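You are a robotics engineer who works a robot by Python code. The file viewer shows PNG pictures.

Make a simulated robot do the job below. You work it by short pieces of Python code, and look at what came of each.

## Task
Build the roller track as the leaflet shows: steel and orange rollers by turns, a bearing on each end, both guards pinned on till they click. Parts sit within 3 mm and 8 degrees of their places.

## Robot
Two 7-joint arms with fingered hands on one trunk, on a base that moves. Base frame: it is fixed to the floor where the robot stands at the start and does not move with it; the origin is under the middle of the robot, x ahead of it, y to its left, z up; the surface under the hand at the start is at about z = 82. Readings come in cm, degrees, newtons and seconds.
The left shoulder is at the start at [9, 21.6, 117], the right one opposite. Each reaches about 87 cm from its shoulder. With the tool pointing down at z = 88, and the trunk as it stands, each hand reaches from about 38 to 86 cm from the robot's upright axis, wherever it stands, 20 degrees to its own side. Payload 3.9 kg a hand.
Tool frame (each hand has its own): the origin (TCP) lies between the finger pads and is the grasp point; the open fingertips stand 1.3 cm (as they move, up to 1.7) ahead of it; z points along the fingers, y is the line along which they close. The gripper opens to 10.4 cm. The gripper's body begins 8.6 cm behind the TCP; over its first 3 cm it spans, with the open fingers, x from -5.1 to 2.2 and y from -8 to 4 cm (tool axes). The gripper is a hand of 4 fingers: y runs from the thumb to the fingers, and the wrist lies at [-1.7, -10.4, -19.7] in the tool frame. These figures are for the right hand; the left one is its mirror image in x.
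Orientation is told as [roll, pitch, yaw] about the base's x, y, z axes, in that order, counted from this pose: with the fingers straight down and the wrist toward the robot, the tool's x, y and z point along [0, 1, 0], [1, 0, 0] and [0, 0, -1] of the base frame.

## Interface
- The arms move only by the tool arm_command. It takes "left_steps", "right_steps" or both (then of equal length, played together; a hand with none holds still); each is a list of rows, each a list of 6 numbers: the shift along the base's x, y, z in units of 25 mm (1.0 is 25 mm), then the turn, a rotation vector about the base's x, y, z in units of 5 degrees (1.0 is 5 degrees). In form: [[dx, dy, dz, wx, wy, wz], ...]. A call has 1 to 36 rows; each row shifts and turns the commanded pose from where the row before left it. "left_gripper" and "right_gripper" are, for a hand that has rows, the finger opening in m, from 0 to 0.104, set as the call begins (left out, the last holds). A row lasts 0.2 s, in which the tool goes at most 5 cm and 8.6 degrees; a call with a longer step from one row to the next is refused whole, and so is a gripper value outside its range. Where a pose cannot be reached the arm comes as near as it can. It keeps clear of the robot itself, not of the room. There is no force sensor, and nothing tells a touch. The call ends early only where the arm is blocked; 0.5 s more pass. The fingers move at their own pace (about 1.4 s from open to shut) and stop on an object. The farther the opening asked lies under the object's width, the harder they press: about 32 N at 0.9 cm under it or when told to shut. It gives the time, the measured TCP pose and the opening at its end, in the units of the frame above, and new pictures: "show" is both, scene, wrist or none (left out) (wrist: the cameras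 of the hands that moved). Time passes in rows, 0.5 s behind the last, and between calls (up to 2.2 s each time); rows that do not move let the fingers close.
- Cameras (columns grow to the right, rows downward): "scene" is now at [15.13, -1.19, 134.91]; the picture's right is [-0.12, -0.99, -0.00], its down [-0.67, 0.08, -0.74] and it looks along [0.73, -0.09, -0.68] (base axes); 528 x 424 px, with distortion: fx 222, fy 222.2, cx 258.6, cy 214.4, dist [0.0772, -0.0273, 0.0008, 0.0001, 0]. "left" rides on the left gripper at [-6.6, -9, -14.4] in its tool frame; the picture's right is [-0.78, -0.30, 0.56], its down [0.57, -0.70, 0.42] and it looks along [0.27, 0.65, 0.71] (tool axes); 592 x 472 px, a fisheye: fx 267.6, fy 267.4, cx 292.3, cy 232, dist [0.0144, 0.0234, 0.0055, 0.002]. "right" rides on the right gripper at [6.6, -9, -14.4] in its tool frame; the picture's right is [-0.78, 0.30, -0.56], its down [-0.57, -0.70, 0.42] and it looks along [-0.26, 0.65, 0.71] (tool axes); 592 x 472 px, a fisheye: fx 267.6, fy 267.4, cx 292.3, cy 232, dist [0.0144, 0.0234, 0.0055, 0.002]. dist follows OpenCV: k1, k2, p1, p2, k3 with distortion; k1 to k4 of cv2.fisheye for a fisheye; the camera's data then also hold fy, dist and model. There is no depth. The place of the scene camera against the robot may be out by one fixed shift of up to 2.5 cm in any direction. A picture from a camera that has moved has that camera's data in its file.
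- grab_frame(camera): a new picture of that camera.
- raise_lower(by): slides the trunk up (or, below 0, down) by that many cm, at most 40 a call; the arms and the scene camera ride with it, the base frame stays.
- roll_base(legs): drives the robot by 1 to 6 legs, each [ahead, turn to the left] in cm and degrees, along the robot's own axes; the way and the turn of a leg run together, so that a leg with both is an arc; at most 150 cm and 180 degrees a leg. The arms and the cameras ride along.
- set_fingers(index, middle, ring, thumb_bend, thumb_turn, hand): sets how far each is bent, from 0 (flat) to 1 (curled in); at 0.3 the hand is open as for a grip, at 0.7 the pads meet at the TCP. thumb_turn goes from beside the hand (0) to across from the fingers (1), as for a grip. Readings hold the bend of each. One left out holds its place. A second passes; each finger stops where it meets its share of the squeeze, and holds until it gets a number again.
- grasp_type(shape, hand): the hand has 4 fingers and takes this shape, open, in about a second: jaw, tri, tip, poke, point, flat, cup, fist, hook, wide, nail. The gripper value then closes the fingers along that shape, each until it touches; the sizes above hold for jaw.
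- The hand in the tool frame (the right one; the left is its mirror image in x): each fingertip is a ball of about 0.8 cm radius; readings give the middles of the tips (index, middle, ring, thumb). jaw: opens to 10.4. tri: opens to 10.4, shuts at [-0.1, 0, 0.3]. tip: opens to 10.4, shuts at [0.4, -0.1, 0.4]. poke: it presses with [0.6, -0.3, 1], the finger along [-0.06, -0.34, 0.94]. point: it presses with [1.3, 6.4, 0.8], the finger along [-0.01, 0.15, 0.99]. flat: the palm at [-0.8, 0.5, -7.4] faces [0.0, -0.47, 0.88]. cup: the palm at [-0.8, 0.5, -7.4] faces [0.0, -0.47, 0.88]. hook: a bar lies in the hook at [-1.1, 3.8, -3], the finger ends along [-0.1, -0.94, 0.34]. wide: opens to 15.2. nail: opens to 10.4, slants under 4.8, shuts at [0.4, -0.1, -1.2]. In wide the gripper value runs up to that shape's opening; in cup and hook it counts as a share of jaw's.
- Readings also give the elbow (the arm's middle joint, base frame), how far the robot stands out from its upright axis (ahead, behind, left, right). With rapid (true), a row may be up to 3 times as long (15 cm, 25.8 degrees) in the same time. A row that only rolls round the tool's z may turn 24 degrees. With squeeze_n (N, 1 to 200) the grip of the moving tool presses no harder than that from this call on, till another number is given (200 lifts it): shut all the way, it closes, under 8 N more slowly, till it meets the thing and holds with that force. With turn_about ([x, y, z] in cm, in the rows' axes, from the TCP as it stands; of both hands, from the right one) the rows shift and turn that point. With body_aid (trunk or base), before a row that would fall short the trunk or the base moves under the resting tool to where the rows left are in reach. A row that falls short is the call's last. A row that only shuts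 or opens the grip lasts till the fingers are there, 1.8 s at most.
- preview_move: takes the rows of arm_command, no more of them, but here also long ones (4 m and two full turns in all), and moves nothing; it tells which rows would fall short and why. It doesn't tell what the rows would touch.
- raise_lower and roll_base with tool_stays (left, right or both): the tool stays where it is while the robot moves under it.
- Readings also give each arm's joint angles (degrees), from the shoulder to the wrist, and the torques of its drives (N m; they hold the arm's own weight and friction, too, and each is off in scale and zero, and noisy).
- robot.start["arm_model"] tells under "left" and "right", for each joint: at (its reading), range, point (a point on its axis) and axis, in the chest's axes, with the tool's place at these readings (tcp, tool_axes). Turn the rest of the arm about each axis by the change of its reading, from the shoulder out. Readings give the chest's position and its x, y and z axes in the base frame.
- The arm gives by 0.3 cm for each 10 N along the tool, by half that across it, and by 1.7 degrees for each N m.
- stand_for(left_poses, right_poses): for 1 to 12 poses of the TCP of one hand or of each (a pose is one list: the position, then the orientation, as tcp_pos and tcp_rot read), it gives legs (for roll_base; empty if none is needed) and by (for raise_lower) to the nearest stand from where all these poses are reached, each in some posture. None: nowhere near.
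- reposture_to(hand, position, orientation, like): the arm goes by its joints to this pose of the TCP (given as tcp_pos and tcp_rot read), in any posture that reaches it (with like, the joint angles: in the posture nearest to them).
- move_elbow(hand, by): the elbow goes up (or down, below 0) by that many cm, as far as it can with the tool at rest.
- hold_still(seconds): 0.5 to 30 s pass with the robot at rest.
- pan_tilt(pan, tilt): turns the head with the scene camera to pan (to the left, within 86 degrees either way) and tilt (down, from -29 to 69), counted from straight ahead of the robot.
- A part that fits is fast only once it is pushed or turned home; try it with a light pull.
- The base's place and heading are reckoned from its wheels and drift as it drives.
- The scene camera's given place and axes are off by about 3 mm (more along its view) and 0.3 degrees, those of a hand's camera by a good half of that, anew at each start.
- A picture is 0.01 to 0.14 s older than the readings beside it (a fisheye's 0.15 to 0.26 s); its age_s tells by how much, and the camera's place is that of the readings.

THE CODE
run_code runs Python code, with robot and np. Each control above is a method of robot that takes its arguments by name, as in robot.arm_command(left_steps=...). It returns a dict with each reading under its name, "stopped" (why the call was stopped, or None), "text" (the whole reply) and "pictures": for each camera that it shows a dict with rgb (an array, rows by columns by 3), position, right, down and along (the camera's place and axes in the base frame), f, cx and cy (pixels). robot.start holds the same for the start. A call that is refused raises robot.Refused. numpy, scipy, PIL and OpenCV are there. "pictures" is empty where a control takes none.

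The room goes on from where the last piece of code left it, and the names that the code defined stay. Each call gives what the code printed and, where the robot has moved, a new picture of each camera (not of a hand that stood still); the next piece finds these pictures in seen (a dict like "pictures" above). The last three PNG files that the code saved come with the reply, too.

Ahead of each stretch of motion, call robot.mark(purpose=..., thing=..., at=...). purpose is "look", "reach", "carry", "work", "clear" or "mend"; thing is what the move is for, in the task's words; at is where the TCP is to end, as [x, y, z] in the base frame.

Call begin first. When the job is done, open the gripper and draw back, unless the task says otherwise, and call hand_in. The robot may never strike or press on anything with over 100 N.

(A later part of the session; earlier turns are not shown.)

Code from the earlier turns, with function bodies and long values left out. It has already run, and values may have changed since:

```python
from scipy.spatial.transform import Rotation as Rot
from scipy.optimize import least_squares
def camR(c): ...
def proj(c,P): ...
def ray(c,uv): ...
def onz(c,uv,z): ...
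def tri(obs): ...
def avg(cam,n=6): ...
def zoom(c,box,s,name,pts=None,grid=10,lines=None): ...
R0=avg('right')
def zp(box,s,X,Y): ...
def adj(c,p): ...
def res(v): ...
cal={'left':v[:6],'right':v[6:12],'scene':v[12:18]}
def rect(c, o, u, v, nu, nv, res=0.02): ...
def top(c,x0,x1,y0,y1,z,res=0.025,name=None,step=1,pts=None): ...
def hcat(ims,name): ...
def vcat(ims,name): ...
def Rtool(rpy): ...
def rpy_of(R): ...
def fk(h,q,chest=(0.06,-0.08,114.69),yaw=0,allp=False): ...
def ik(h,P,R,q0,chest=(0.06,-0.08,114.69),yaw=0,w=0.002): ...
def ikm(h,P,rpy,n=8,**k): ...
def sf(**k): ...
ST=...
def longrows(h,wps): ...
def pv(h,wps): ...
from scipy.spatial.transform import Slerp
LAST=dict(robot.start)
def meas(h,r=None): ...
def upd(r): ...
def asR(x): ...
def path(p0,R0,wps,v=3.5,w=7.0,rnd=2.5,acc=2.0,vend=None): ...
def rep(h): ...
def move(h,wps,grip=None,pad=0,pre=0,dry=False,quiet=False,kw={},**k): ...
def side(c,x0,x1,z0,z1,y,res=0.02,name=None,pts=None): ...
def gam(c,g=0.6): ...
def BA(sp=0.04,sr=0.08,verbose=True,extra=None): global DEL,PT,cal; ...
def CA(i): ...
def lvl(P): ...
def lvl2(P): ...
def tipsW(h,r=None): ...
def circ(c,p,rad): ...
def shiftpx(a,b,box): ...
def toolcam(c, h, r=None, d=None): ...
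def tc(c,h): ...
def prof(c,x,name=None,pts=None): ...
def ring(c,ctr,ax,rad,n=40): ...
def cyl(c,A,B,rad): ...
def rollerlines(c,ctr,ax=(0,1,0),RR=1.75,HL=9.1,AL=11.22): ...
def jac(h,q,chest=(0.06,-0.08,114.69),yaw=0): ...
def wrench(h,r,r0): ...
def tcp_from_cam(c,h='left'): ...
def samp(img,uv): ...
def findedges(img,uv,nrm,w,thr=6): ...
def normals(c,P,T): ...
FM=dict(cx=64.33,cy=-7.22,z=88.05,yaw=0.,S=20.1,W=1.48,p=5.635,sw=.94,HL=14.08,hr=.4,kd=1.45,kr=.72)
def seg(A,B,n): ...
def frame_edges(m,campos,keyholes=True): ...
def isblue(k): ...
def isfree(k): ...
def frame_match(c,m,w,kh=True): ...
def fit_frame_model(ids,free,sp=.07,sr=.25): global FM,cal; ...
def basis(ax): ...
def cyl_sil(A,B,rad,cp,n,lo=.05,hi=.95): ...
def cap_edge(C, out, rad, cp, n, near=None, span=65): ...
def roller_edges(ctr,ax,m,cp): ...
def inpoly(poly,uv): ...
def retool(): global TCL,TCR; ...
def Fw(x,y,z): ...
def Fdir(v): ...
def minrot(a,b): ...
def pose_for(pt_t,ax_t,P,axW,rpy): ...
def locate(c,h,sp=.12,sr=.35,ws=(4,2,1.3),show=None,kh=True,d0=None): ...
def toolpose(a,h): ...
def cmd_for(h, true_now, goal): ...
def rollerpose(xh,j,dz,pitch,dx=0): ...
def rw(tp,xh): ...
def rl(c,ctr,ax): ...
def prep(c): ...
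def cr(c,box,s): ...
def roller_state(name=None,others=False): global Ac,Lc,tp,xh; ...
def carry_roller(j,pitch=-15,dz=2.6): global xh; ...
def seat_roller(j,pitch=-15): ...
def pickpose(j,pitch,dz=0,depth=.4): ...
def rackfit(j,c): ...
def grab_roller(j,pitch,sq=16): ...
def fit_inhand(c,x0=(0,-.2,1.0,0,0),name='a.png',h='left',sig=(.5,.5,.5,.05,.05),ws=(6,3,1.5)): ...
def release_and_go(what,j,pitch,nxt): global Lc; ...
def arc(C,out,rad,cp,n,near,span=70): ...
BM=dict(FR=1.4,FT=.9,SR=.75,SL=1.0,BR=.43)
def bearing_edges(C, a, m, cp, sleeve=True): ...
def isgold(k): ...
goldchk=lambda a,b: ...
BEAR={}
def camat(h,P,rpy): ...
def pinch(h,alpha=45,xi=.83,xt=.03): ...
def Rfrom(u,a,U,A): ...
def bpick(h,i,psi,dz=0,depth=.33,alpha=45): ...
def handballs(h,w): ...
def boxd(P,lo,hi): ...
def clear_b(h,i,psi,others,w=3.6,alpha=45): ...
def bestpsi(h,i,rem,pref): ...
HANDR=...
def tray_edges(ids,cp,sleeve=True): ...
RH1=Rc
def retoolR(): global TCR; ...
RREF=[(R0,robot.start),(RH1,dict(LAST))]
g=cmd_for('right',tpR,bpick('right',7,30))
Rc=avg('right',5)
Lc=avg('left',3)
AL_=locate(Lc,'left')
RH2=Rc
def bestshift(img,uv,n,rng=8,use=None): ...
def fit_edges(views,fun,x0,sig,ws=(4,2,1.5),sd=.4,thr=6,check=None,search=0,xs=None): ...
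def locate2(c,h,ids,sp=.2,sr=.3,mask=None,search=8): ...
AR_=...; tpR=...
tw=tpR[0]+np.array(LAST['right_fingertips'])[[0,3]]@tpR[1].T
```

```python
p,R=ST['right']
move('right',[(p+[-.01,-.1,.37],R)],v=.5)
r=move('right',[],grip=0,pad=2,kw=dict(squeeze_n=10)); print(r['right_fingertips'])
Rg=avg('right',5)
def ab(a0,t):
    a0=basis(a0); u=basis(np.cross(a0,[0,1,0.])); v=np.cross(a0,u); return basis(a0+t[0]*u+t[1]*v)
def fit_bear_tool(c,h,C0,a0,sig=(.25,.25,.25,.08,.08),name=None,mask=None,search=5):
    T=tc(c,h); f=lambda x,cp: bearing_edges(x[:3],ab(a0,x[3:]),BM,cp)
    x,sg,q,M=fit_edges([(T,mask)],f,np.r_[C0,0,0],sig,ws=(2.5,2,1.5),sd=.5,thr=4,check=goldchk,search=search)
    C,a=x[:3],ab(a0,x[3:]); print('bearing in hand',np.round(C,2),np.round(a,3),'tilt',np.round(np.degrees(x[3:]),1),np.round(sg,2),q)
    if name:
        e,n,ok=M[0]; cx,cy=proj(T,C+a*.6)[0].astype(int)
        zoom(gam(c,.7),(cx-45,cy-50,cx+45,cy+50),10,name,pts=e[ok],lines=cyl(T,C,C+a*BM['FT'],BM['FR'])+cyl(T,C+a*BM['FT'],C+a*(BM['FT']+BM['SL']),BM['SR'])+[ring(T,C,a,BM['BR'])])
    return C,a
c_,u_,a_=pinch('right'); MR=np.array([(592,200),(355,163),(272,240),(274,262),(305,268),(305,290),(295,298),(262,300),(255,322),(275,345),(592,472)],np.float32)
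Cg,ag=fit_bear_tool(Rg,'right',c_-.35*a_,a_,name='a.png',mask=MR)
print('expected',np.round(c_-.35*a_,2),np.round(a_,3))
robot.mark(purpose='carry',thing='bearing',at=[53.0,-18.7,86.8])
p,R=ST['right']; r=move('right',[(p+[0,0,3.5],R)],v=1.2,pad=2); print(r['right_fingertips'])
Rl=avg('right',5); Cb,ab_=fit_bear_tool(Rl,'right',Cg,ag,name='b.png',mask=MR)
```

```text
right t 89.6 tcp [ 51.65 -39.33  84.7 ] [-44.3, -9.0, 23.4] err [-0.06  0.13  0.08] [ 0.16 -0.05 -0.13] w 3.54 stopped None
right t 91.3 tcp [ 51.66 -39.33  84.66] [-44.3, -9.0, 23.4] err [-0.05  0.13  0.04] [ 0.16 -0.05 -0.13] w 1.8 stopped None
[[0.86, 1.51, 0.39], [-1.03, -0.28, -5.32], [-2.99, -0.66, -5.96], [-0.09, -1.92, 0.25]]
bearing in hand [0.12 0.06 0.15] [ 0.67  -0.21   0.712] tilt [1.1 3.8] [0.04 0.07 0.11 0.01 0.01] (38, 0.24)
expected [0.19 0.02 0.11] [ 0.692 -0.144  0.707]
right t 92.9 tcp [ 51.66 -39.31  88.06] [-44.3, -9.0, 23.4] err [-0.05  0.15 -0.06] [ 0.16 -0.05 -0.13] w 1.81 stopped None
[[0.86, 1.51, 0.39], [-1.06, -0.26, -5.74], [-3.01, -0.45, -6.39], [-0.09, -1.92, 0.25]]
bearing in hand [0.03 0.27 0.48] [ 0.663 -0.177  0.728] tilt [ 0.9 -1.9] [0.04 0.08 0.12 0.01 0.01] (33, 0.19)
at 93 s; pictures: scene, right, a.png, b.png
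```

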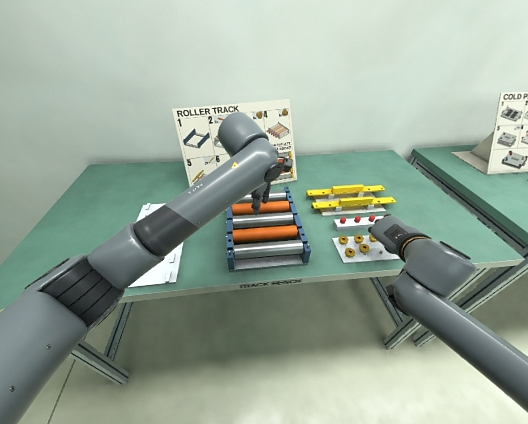

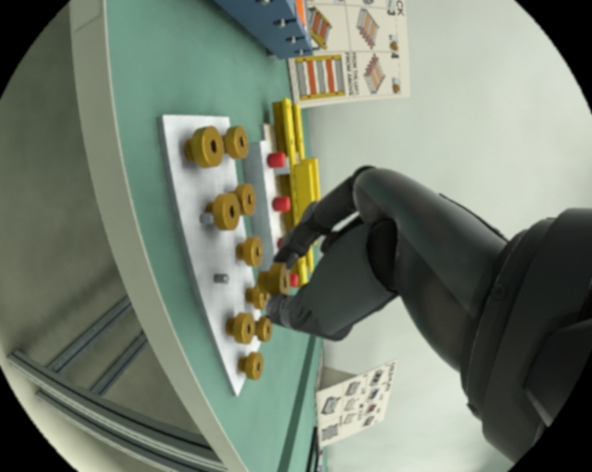

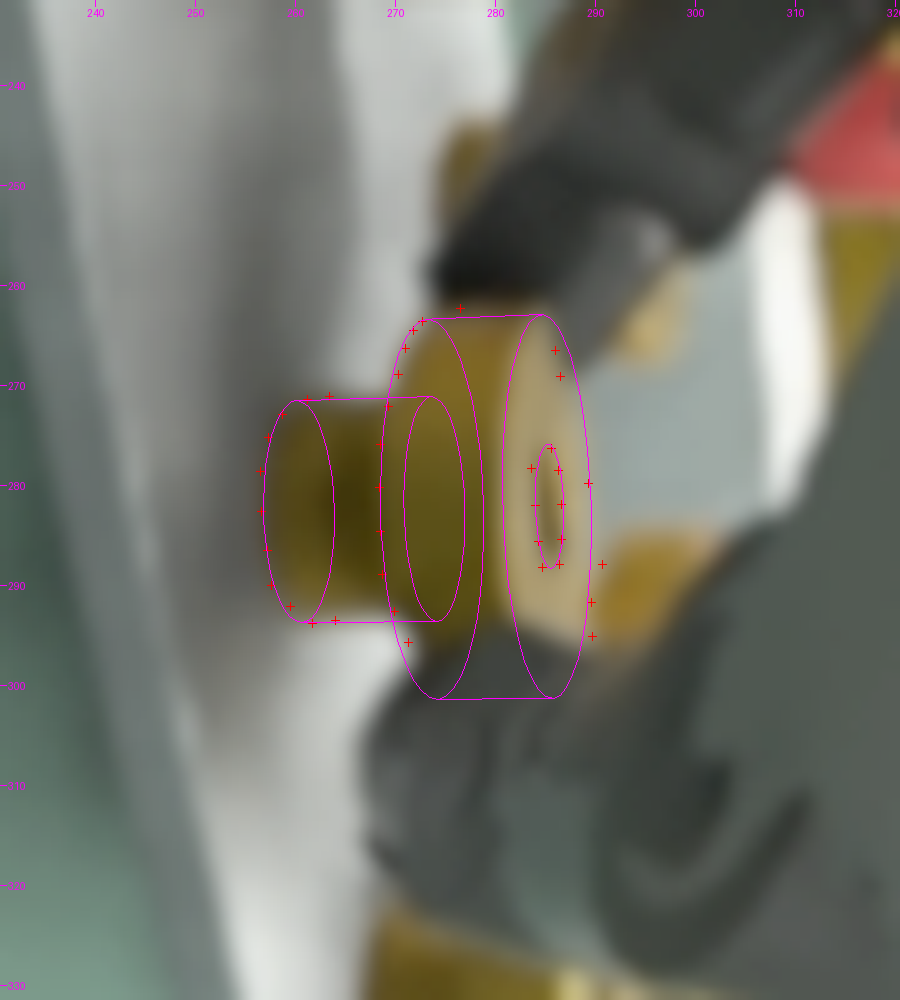

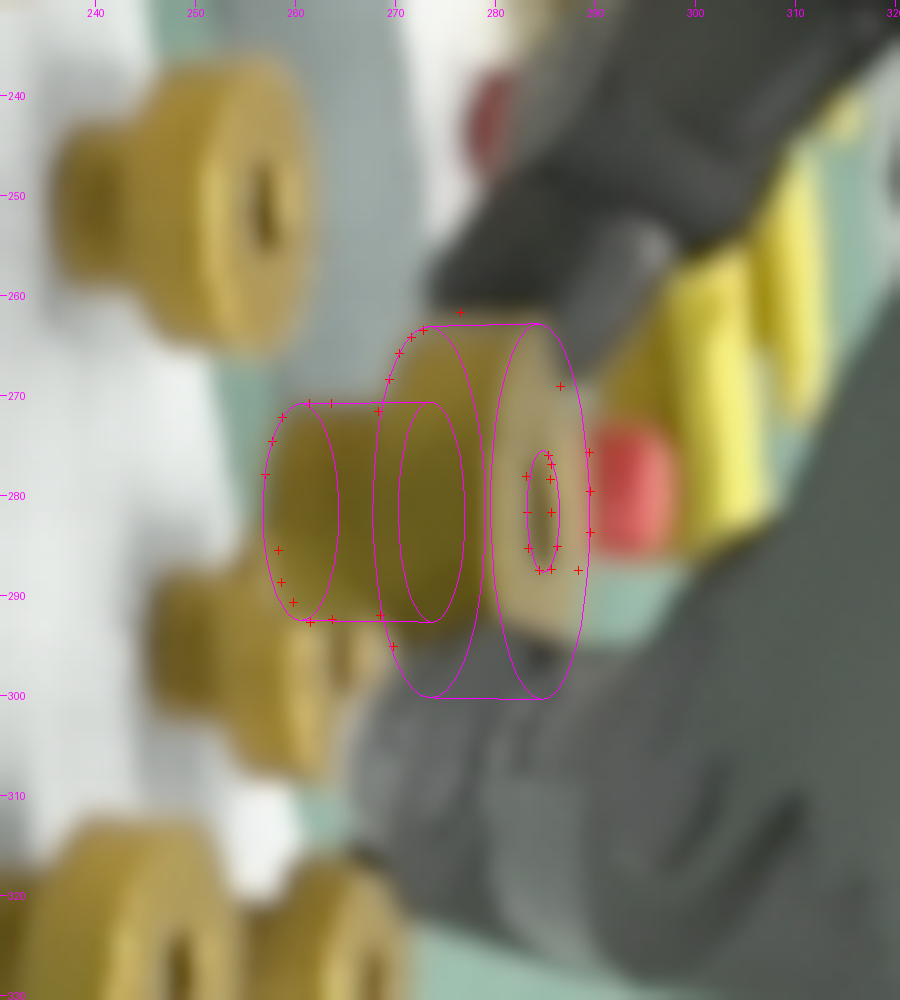

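```python
def seat(h,j,out=0.,dz=-1.62,dx=0.):
    s=-1 if h=='right' else 1
    return Fw((j-2)*FM['p']+dx,s*(FM['S']/2+FM['W']/2+out),dz)
def bplace(h,j,C,a,proud,phi=0,dx=0,dz=0):
    # proud: gap between the flange's inner face and the rail
    s=-1 if h=='right' else 1; c_,u_,a_=pinch(h); a=basis(a); u=basis(u_-a*(u_@a))
    R=Rfrom(u,a,Fdir([np.cos(np.radians(phi)),0,np.sin(np.radians(phi))]),Fdir([0,-s,0]))
    return seat(h,j,proud+BM['FT'],-1.62+dz,dx)-R@np.array(C),R
def slerp(Ra,Rb,t): return Slerp([0,1],Rot.from_matrix([Ra,Rb]))(t).as_matrix()
Cb,ab_=(Cg+c_-.35*a_)/2,a_.copy()
g=bplace('right',0,Cb,ab_,2.4); p,R=ST['right']; print(np.round(g[0],2),np.round(rpy_of(g[1]),1))
wps=[(g[0]+[0,-3.5,2.2],slerp(R,g[1],.88)),(g[0]+[0,0,.2],g[1],1.5)]
move('right',wps,dry=True)
r=move('right',wps,pad=2); print(r['right_fingertips'],r['right_joint angles'])
Rc=avg('right',6); Lc=avg('left',4); AL_=locate(Lc,'left'); AR_=locate(Rc,'right',sp=.2,show='c.png')
tpR=toolpose(AR_,'right'); print(np.round(tpR[0],2),np.round(rpy_of(tpR[1]),2))
def blines(c,C,a): return cyl(c,C,C+a*BM['FT'],BM['FR'])+cyl(c,C+a*BM['FT'],C+a*(BM['FT']+BM['SL']),BM['SR'])+[ring(c,C,a,BM['BR'])]
def seatlines(c,h,j):
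    ax=Fdir([0,1,0]); return [ring(c,seat(h,j,0,-1.6),ax,.8)]+cyl(c,seat(h,j,0,-1.65),seat(h,j,.45,-1.65),.4)
def bshow(c,h,j,C,a,name,half=42,s=10,pts=None):
    cx,cy=proj(c,(C+seat(h,j))/2)[0].astype(int)
    zoom(gam(c,.7),(cx-half,cy-half,cx+half,cy+half),s,name,lines=blines(c,C,a)+seatlines(c,h,j),pts=pts)
Cw,aw=tpR[0]+tpR[1]@Cb,tpR[1]@ab_
bshow(AR_,'right',0,Cw,aw,'a.png',50); bshow(AL_,'right',0,Cw,aw,'b.png',40,12)
```

```text
[ 52.92 -21.33  86.49] [44.6  6.8 -8.5]
17 rows every row is in reach
right fingertips at the last pose, as now bent (base frame): [[54.5, -20.6, 86.9], [52.4, -26.1, 90.1], [51.7, -27.8, 89.3], [51.0, -20.8, 86.7]]
right t 96.8 tcp [ 52.91 -21.38  86.78] [44.7, 6.8, -8.4] err [-0.01 -0.05  0.09] [0.1  0.01 0.09] w 1.81 stopped None
[[0.86, 1.51, 0.39], [-1.06, -0.26, -5.74], [-3.01, -0.45, -6.39], [-0.06, -1.91, 0.31]] [-2.6, 29.5, 0.9, 123.4, 51.5, -69.1, 43.5]
locate left n 135 med 0.12 d [ 0.    0.03 -0.02 -0.11 -0.05  0.06]
locate right n 147 med 0.24 d [-0.11 -0.09  0.32 -0.01  0.01 -0.24]
[ 52.99 -21.18  86.57] [44.74  6.71 -8.58]
at 97 s; pictures: scene, right, c.png, a.png, b.png
```

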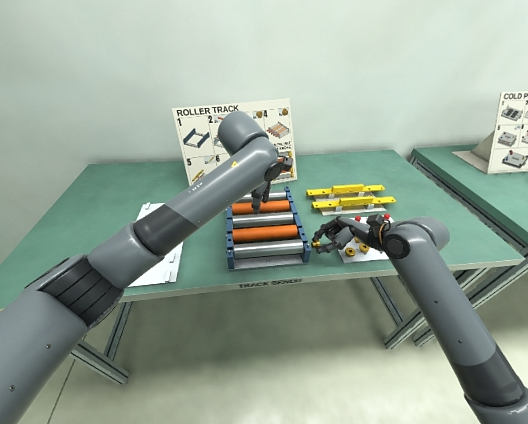

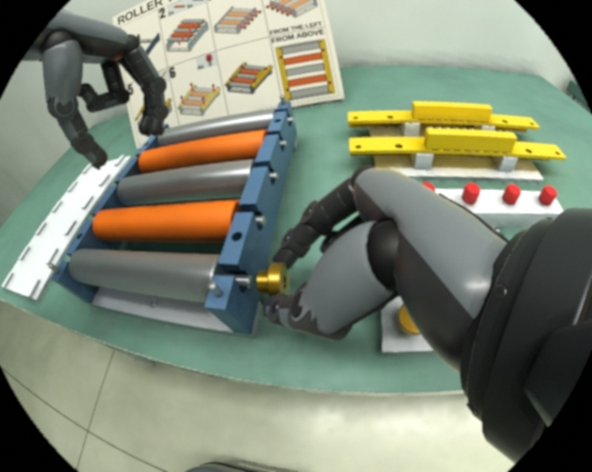

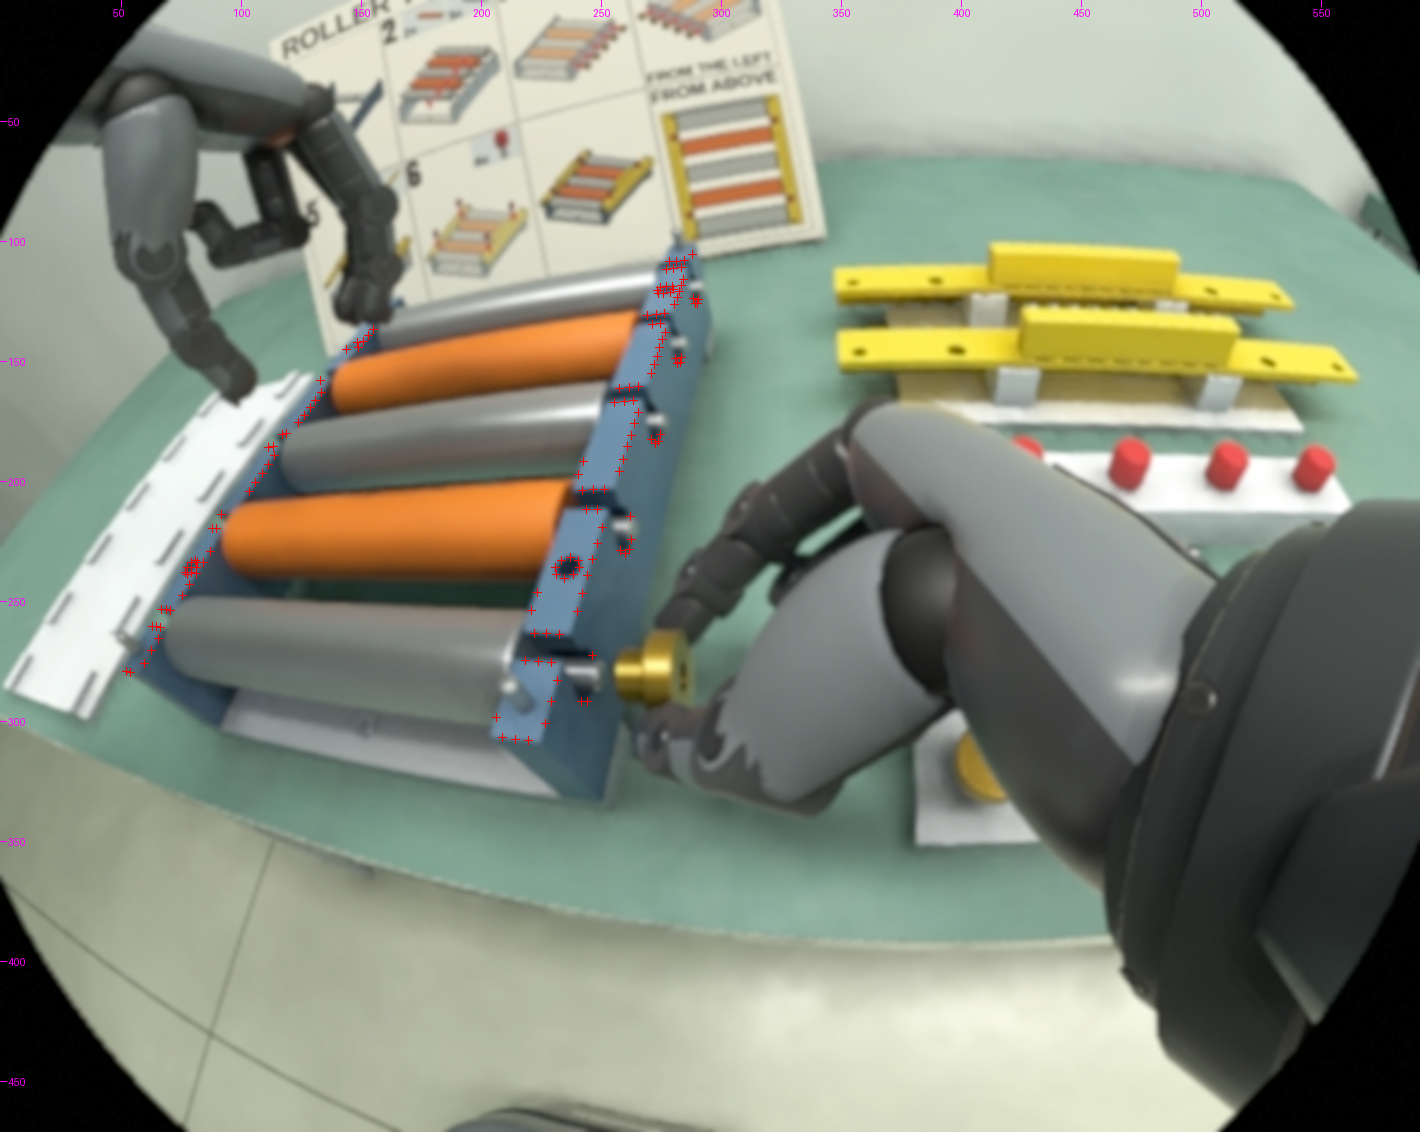

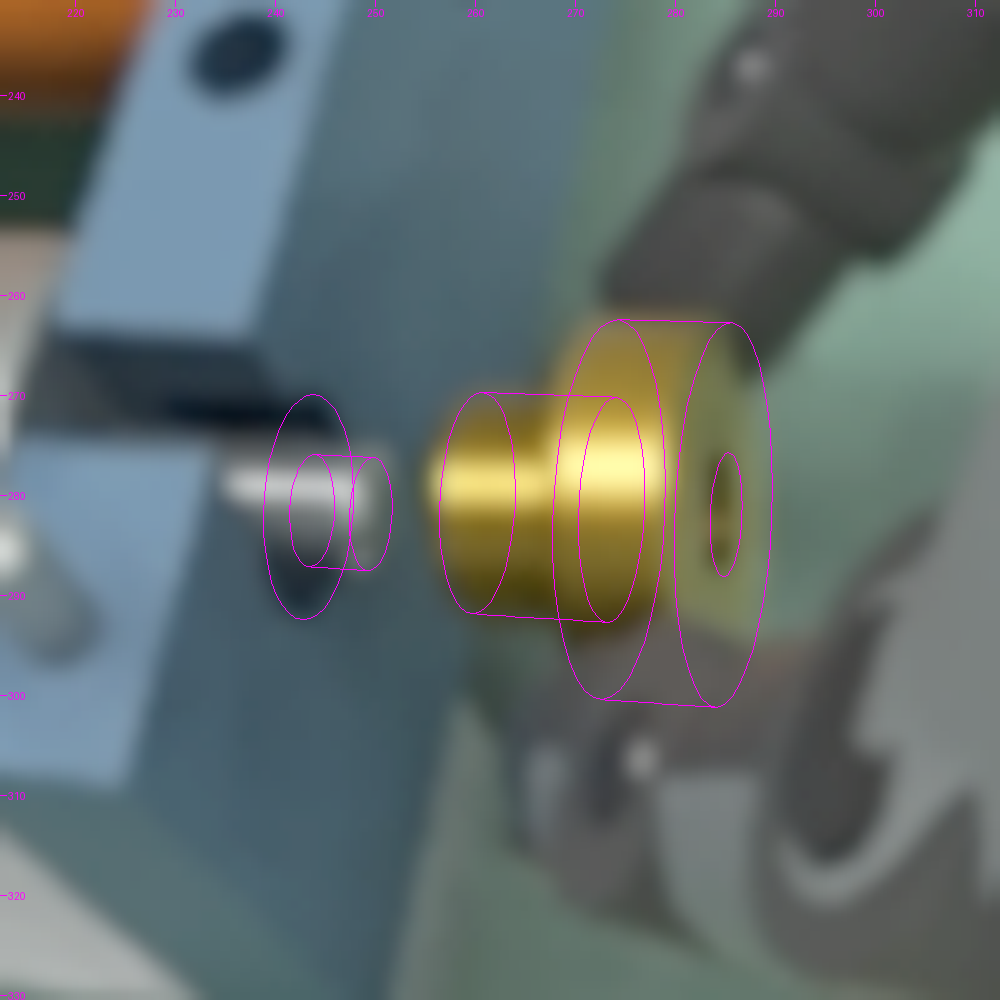

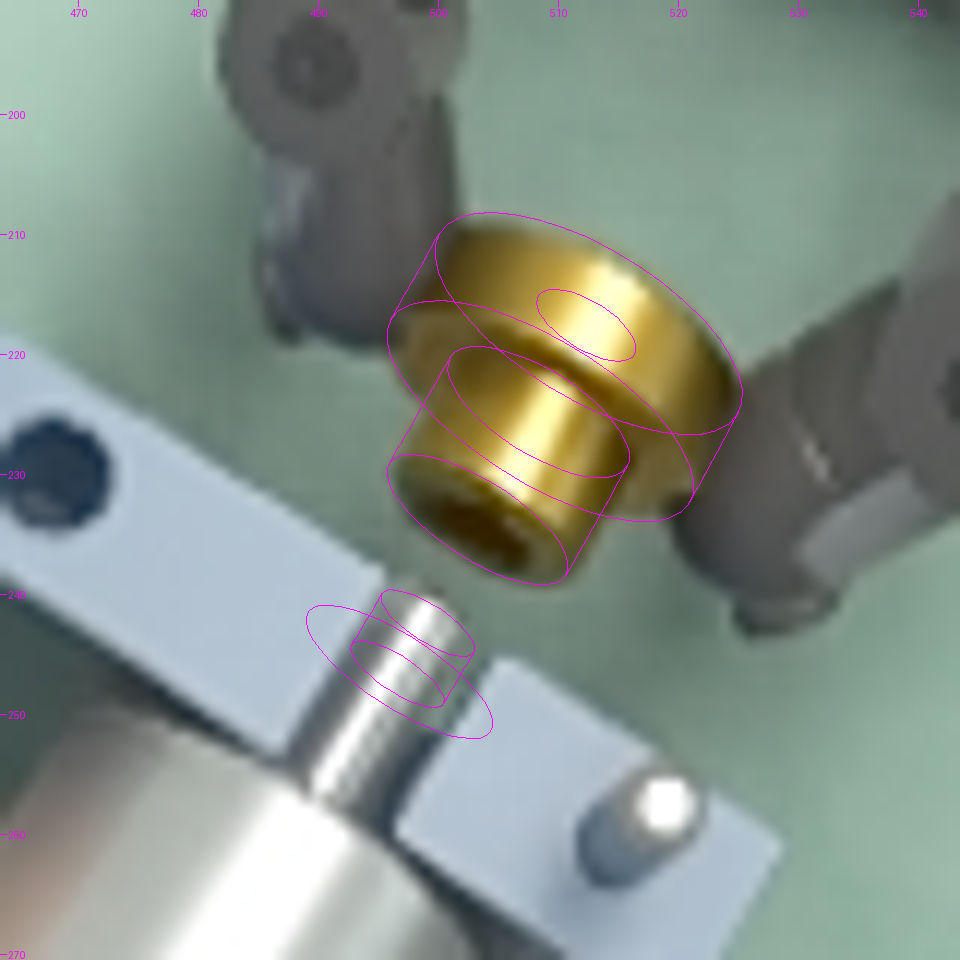

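```python
def bearing_edges2(C,a,m,cp,front):
    a=basis(a); B=C+m['FT']*a; E=B+m['SL']*a
    if not front: L=[arc(C,-a,m['FR'],cp,12,False,65),arc(B,a,m['FR'],cp,14,True,80),arc(C,-a,m['BR'],cp,4,False,70),arc(C,-a,m['BR'],cp,4,True,70),arc(E,a,m['SR'],cp,7,True,60),cyl_sil(B,E,m['SR'],cp,3,.55,.9)]
    else:
        P,T=arc(B,a,m['FR'],cp,15,False,85); k=np.abs(np.arange(15)-7)>=4
        L=[arc(C,-a,m['FR'],cp,14,True,75),(P[k],T[k]),arc(E,a,m['SR'],cp,8,False,70),cyl_sil(B,E,m['SR'],cp,3,.6,.9),arc(E,a,m['BR'],cp,4,False,70),arc(E,a,m['BR'],cp,4,True,70)]
    L.append(cyl_sil(C,B,m['FR'],cp,2,.3,.7))
    return np.vstack([l[0] for l in L]),np.vstack([l[1] for l in L])
def isgold2(k): return (k[:,0]>1.25*k[:,2]+4)&(k[:,1]>1.15*k[:,2])
goldchk2=lambda a,b:isgold2(a)|isgold2(b)
def fit_bear_world(h,j,views,C0,a0,sig=(.15,.15,.15,.05,.05),search=3):
    fr={tuple(c['position']):(c['position']-C0)@a0>0 for c,_ in views}
    aa=lambda x: basis(a0+np.array([x[3],0,x[4]]))
    f=lambda x,cp: bearing_edges2(x[:3],aa(x),BM,cp,fr[tuple(cp)])
    x,sg,q,M=fit_edges(views,f,np.r_[C0,0,0],sig,ws=(2,1.5,1.3),sd=.5,thr=4,check=goldchk2,search=search)
    C,a=x[:3],aa(x); s=-1 if h=='right' else 1; Ri=Rot.from_euler('z',-FM['yaw'],degrees=True)
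    E=Ri.apply(C+a*(BM['FT']+BM['SL'])-seat(h,j)); al=Ri.apply(a)
    print('sleeve end dx,out,dz',np.round(E*[1,s,1],2),'proud',round(s*E[1]+BM['SL'],2),'axis deg x,z',np.round(np.degrees(al[[0,2]]),1),np.round(sg,2),q)
    return C,a,M
THR=np.array([(305,268),(305,290),(295,296),(280,292),(262,298),(255,322),(275,345),(592,472),(592,200),(355,163),(272,240),(272,261),(285,262),(288,268)],np.float32)
for vs in([(AL_,None)],[(AR_,THR)],[(AR_,THR),(AL_,None)]): Cw2,aw2,M=fit_bear_world('right',0,vs,Cw,aw)
bshow(AR_,'right',0,Cw2,aw2,'a.png',50,pts=M[0][0][M[0][2]]); bshow(AL_,'right',0,Cw2,aw2,'b.png',40,12,pts=M[1][0][M[1][2]])
print(np.round(tpR[1].T@(Cw2-tpR[0]),2),np.round(tpR[1].T@aw2,3),Cb,ab_)
```

```text
sleeve end dx,out,dz [ 0.01  1.3  -0.08] proud 2.27 axis deg x,z [-1.8 -2.4] [0.02 0.05 0.12 0.01 0.02] (41, 0.24)
sleeve end dx,out,dz [ 0.07  1.2  -0.04] proud 2.17 axis deg x,z [-3.4 -1.5] [0.05 0.03 0.09 0.01 0.01] (40, 0.18)
sleeve end dx,out,dz [0.02 1.25 0.05] proud 2.22 axis deg x,z [-2.2 -2.2] [0.01 0.01 0.02 0.01 0.01] (78, 0.23)
[0.21 0.05 0.13] [ 0.656 -0.177  0.733] [0.15213039 0.03831449 0.13220249] [ 0.69248356 -0.14365781  0.70698583]
at 97 s; pictures: a.png, b.png
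```

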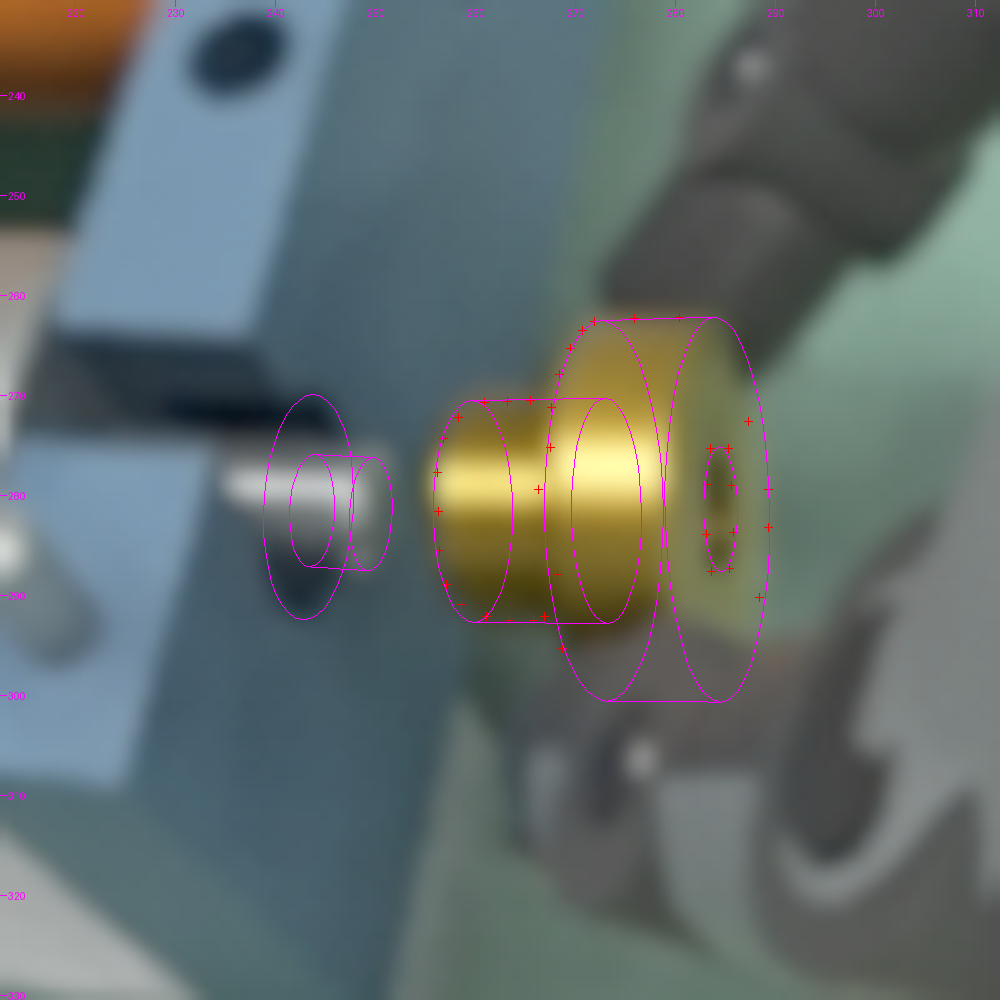

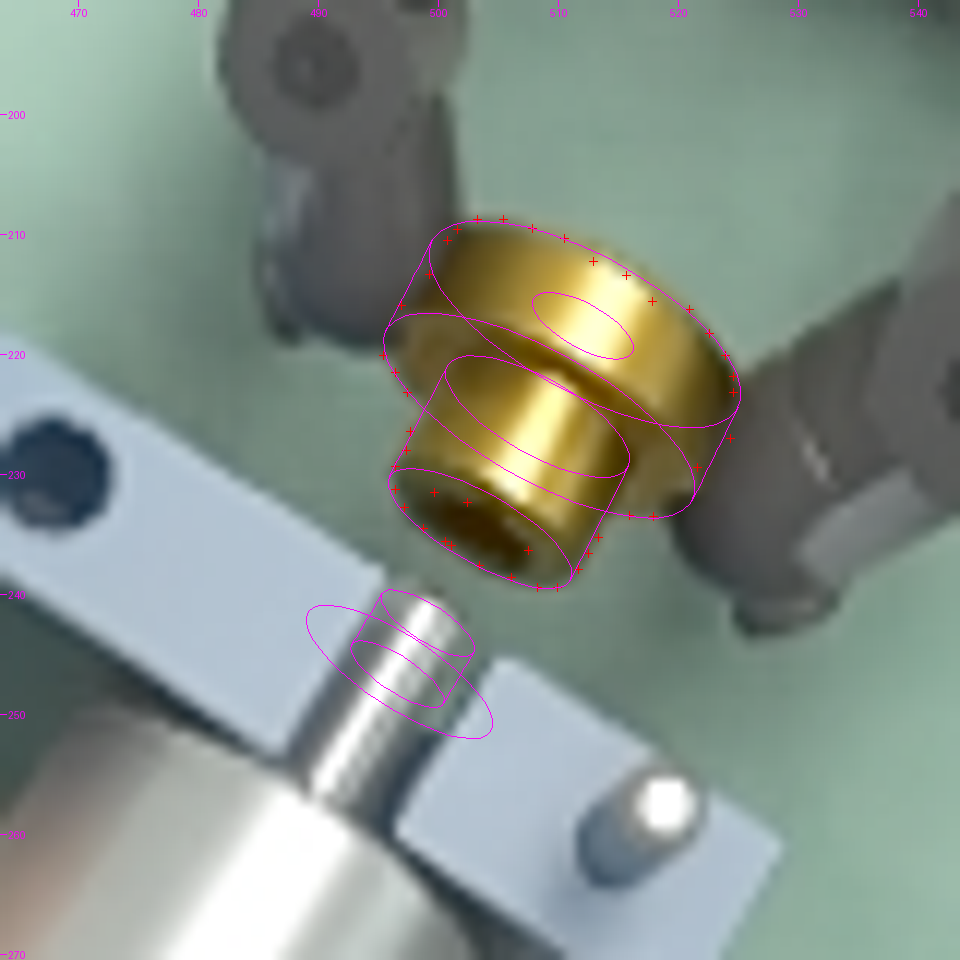

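```python
def inhand_from(tp,Cw,aw): return tp[1].T@(Cw-tp[0]),tp[1].T@aw
Cb2,ab2=inhand_from(tpR,Cw2,aw2); Eb=Cb2+ab2*1.77; ab_=basis(ab2*.6+a_*.4); Cb=Eb-ab_*1.77
robot.mark(purpose='work',thing='bearing',at=list(np.round(bplace('right',0,Cb,ab_,0)[0],1)))
g1=cmd_for('right',tpR,bplace('right',0,Cb,ab_,1.75)); g2=cmd_for('right',tpR,bplace('right',0,Cb,ab_,.45))
r0=dict(LAST)
r=move('right',[g1,g2],v=.45,w=2,pad=2,rnd=.2); print(r['right_fingertips'],wrench('right',r,r0))
def bear_look(h,j,half=50):
    global Rc,Lc,AL_,AR_,tpR,tpL
    Rc=avg('right',5); Lc=avg('left',3); AL_=locate(Lc,'left',sp=.2); AR_=locate(Rc,'right',sp=.2)
    tpR=toolpose(AR_,'right'); tpL=toolpose(AL_,'left')
bear_look('right',0)
Cw,aw=tpR[0]+tpR[1]@Cb,tpR[1]@ab_; print('by hand: proud',round(-(Cw-seat('right',0))[1]-.8,2),np.round(Cw-seat('right',0),2))
bshow(AR_,'right',0,Cw,aw,'a.png',50); bshow(AL_,'right',0,Cw,aw,'b.png',40,12)
```

```text
right t 98.5 tcp [ 52.97 -19.47  86.73] [45.8, 7.1, -9.8] err [0.11 0.09 0.14] [-0.03  0.07 -0.19] w 1.81 stopped None
[[0.86, 1.51, 0.39], [-1.06, -0.26, -5.74], [-3.01, -0.45, -6.39], [-0.06, -1.91, 0.31]] (array([-0.2, -4.3,  1.9]), array([0.1 , 0.23, 0.33]), array([ 0.02, -0.19,  0.07, -0.01, -0.  , -0.01, -0.  ]))
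locate left n 130 med 0.13 d [ 0.01  0.03 -0.03 -0.15 -0.05  0.08]
locate right n 159 med 0.23 d [-0.   -0.13  0.19 -0.11 -0.09 -0.25]
by hand: proud 0.49 [ 0.09 -1.29 -0.02]
at 99 s; pictures: scene, right, a.png, b.png
```

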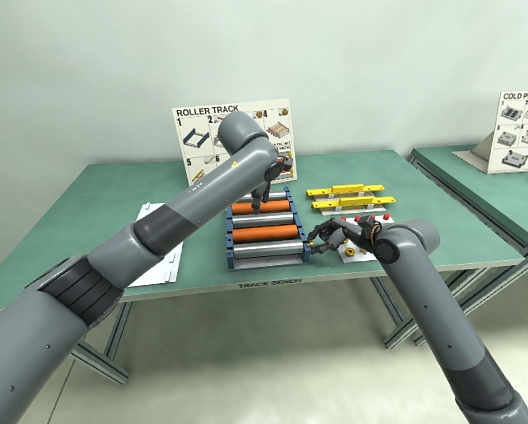

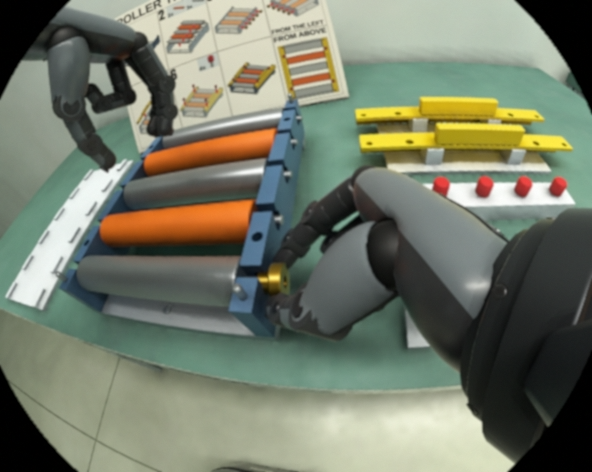

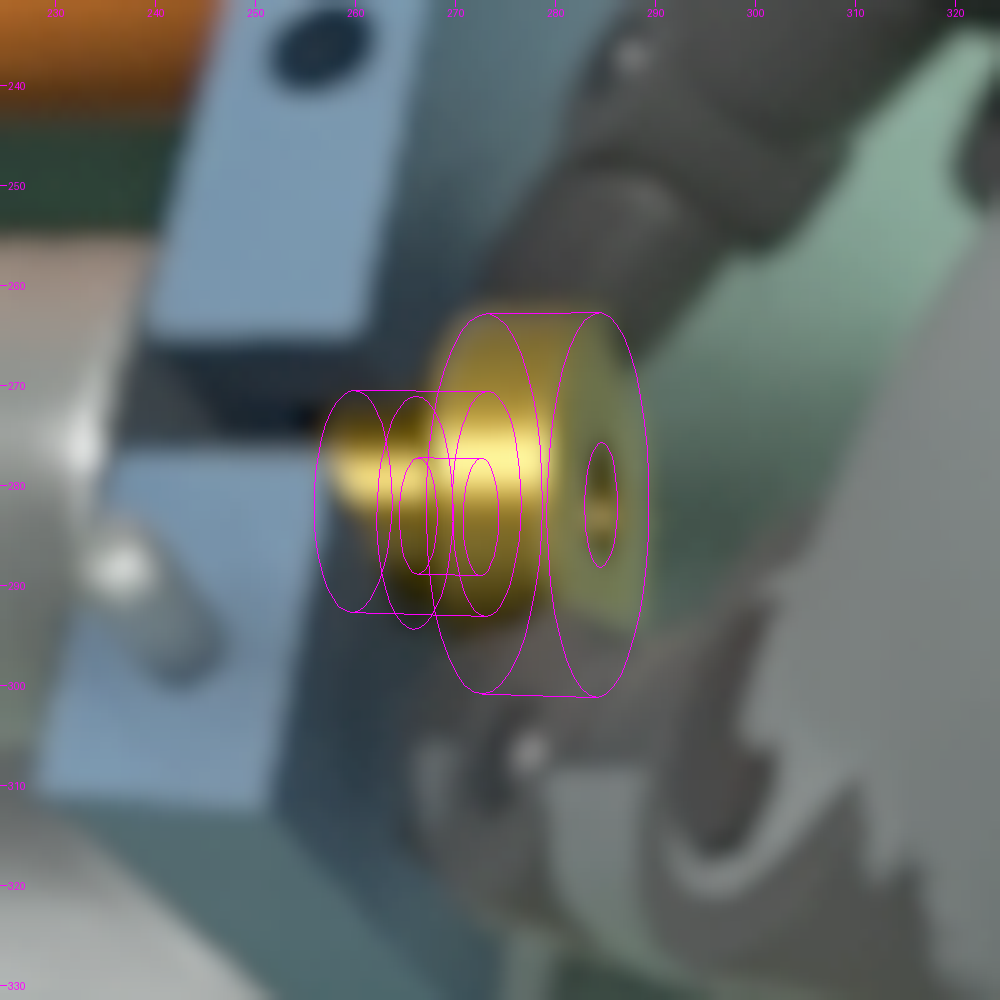

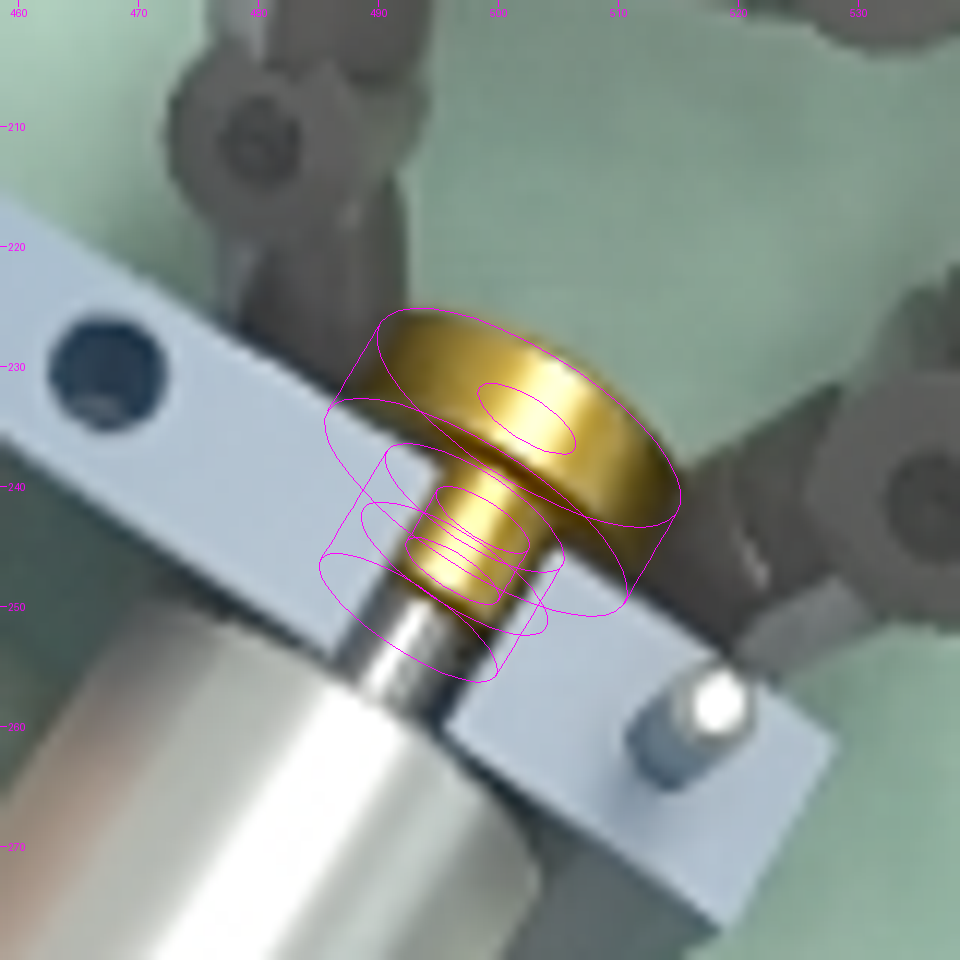

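```python
def thumb_pose(h,j,tp,gap,th=None):
    # thumb tip centre on the bearing's axis, 'gap' from the outer face of a seated flange
    th=np.array(th if th is not None else LAST[h+'_fingertips'][3]); R=tp[1]
    return seat(h,j,BM['FT']+gap)-R@th,R
p,R=ST['right']; TH=np.array([-.03,-2.6,.33])
g=cmd_for('right',tpR,thumb_pose('right',0,tpR,1.7,TH)); print(np.round(g[0]-p,2))
r=move('right',[(np.array([p[0],g[0][1],p[2]]),R),g],grip=3.3,pre=2,v=1.,pad=2,rnd=.5); print(r['right_fingertips']); r0=dict(LAST)
bear_look('right',0)
def seated_fit(h,j,views,p0=.3):
    s=-1 if h=='right' else 1; a0=Fdir([0,-s,0])
    def f(x,cp):
        C=seat(h,j,BM['FT']+x[0],-1.62+x[2],x[1]); B=C+a0*BM['FT']; front=(cp-C)@a0>0
        L=[arc(C,-a0,BM['FR'],cp,14,True,65)] if front else [arc(C,-a0,BM['FR'],cp,14,False,65),arc(B,a0,BM['FR'],cp,12,True,70)]
        L.append(cyl_sil(C,B,BM['FR'],cp,2,.2,.6)); return np.vstack([l[0] for l in L]),np.vstack([l[1] for l in L])
    best=None
    for ps in (p0-.25,p0,p0+.25):
        x,sg,q,M=fit_edges(views,f,[p0,0,0],[.5,.05,.04],ws=(2,1.5,1.3),sd=.5,thr=4,check=goldchk2,xs=[ps,0,0])
        sc=sum(np.exp(-.5*((((proj(c,f(x,c['position'])[0][ok])-e[ok])*n[ok]).sum(1))/.4)**2).sum() for (c,_),(e,n,ok) in zip(views,M))
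        if best is None or sc>best[0]: best=(sc,x,q)
    sc,x,q=best; print('bearing',h,j,'proud',np.round(x,2),q,round(sc)); return seat(h,j,BM['FT']+x[0],-1.62+x[2],x[1]),a0
Cw,aw=seated_fit('right',0,[(AL_,None)],.45)
bshow(AR_,'right',0,Cw,aw,'a.png',50); bshow(AL_,'right',0,Cw,aw,'b.png',40,12)
```

```text
[ 2.5  -1.66 -0.02]
right t 101.5 tcp [ 55.31 -21.17  86.69] [45.8, 7.0, -9.6] err [-0.06  0.05  0.12] [-0.05 -0.03  0.01] w 3.21 stopped None
[[0.92, 2.29, 0.33], [-1.1, -0.37, -4.66], [-3.02, -0.7, -5.4], [0.02, -2.59, 0.3]]
locate left n 134 med 0.12 d [-0.    0.03 -0.02 -0.1  -0.07  0.08]
locate right n 145 med 0.26 d [-0.23 -0.13  0.17  0.07 -0.01 -0.13]
bearing right 0 proud [ 0.46  0.06 -0.  ] (17, 0.3) 11
at 102 s; pictures: scene, right, a.png, b.png
```

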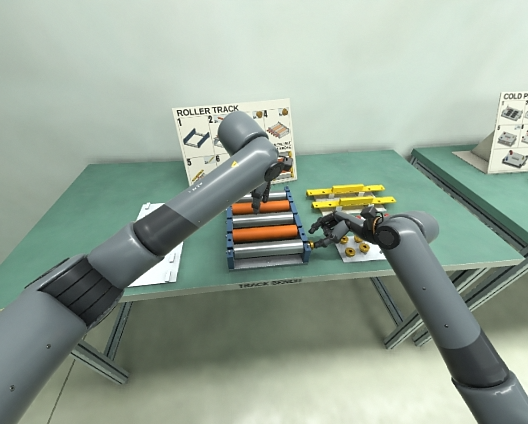

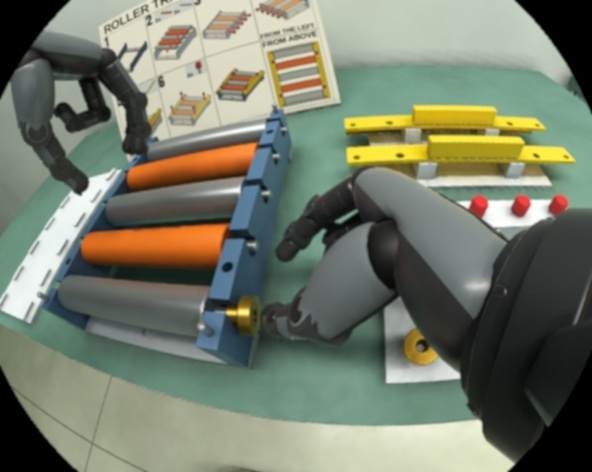

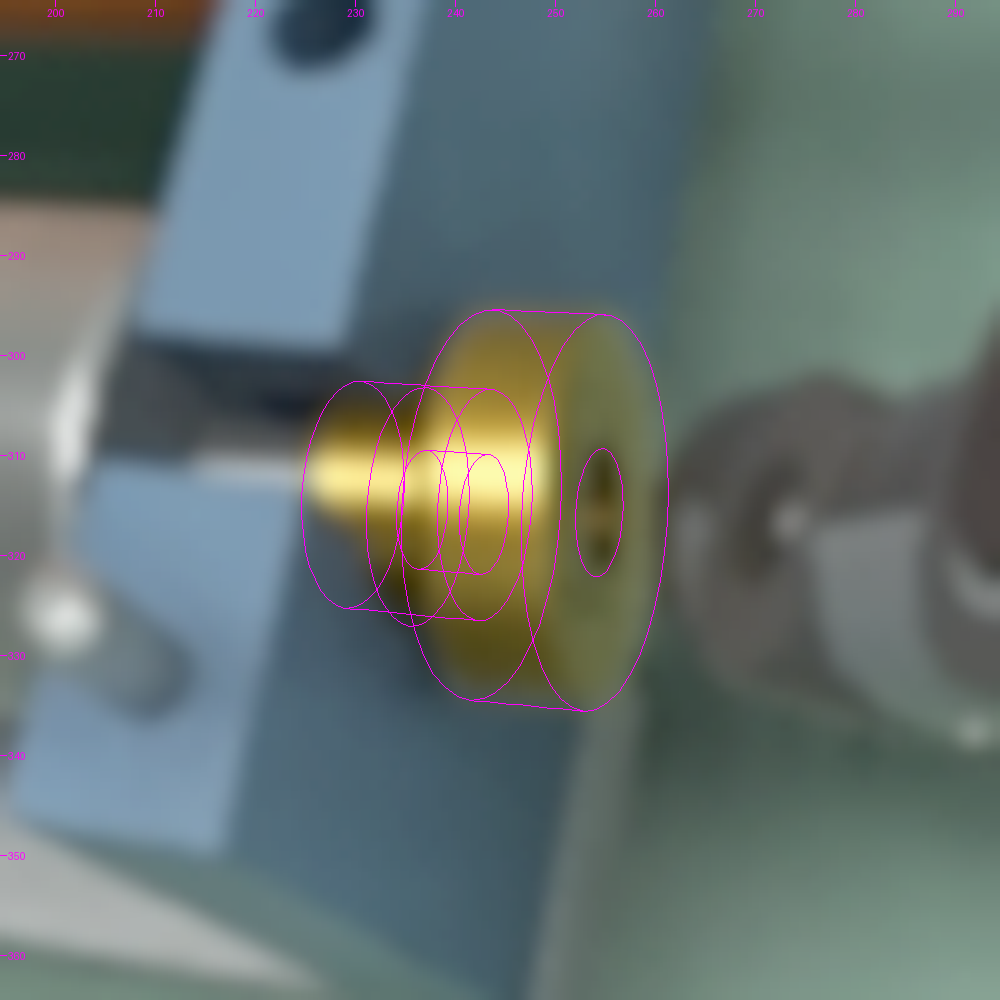

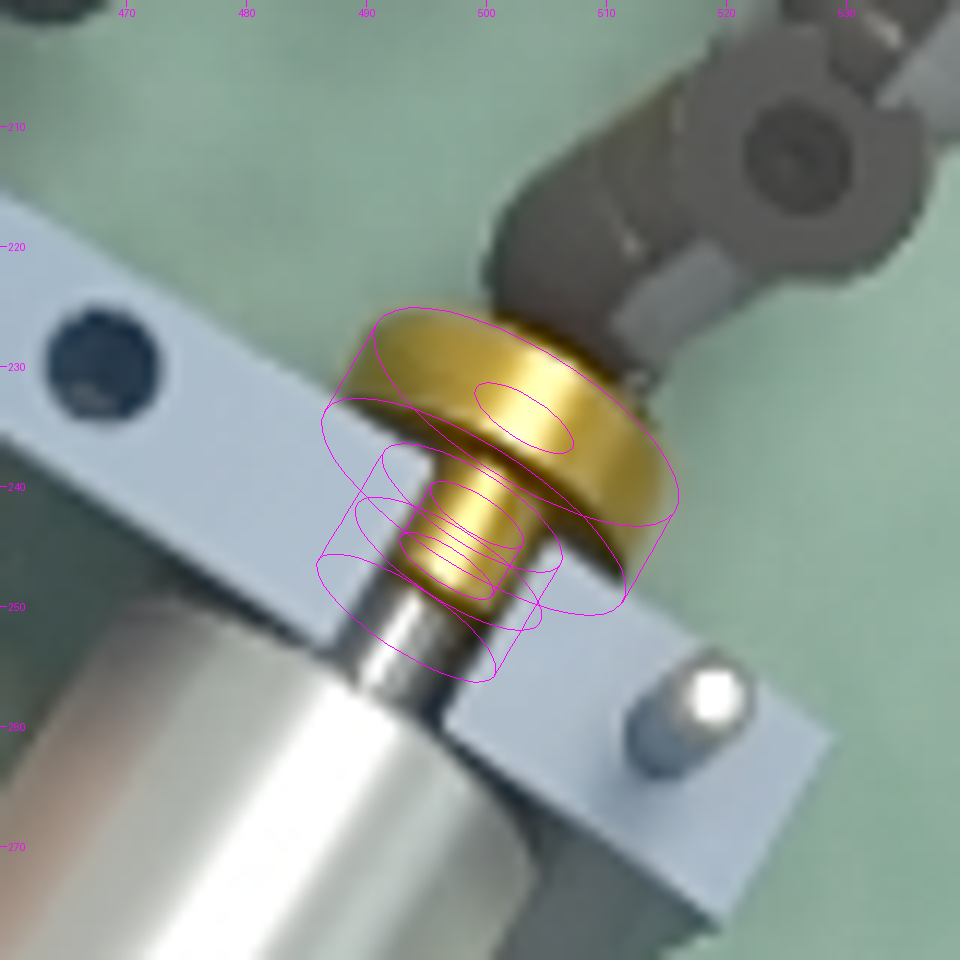

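```python
p,R=ST['right']; r=move('right',[(p+[0,1.0,0],R)],v=.4,pad=2); print(r['right_fingertips'],wrench('right',r,r0))
bear_look('right',0); Cw,aw=seated_fit('right',0,[(AL_,None)],.1)
print('thumb gap',np.round(tpR[0]+tpR[1]@np.array(LAST['right_fingertips'][3])-Cw,2))
bshow(AR_,'right',0,Cw,aw,'a.png',50); bshow(AL_,'right',0,Cw,aw,'b.png',40,12)
```

```text
right t 103.1 tcp [ 55.3  -20.31  86.68] [45.8, 7.0, -9.5] err [-0.07 -0.09  0.11] [-0.05 -0.03  0.11] w 3.18 stopped None
[[0.92, 2.29, 0.33], [-1.1, -0.37, -4.66], [-3.02, -0.7, -5.4], [-0.11, -2.57, 0.28]] (array([-4.1, -1.7, -0.2]), array([-0.3 , -0.56, -0.87]), array([-0.06,  0.68, -0.3 ,  0.03,  0.01,  0.02,  0.02]))
locate left n 129 med 0.11 d [-0.05 -0.01 -0.01 -0.12 -0.    0.07]
locate right n 149 med 0.24 d [-0.14 -0.06  0.3  -0.07 -0.   -0.32]
bearing right 0 proud [-0.04  0.06 -0.  ] (15, 0.14) 13
thumb gap [-0.11 -1.02 -0.  ]
at 103 s; pictures: scene, right, a.png, b.png
```

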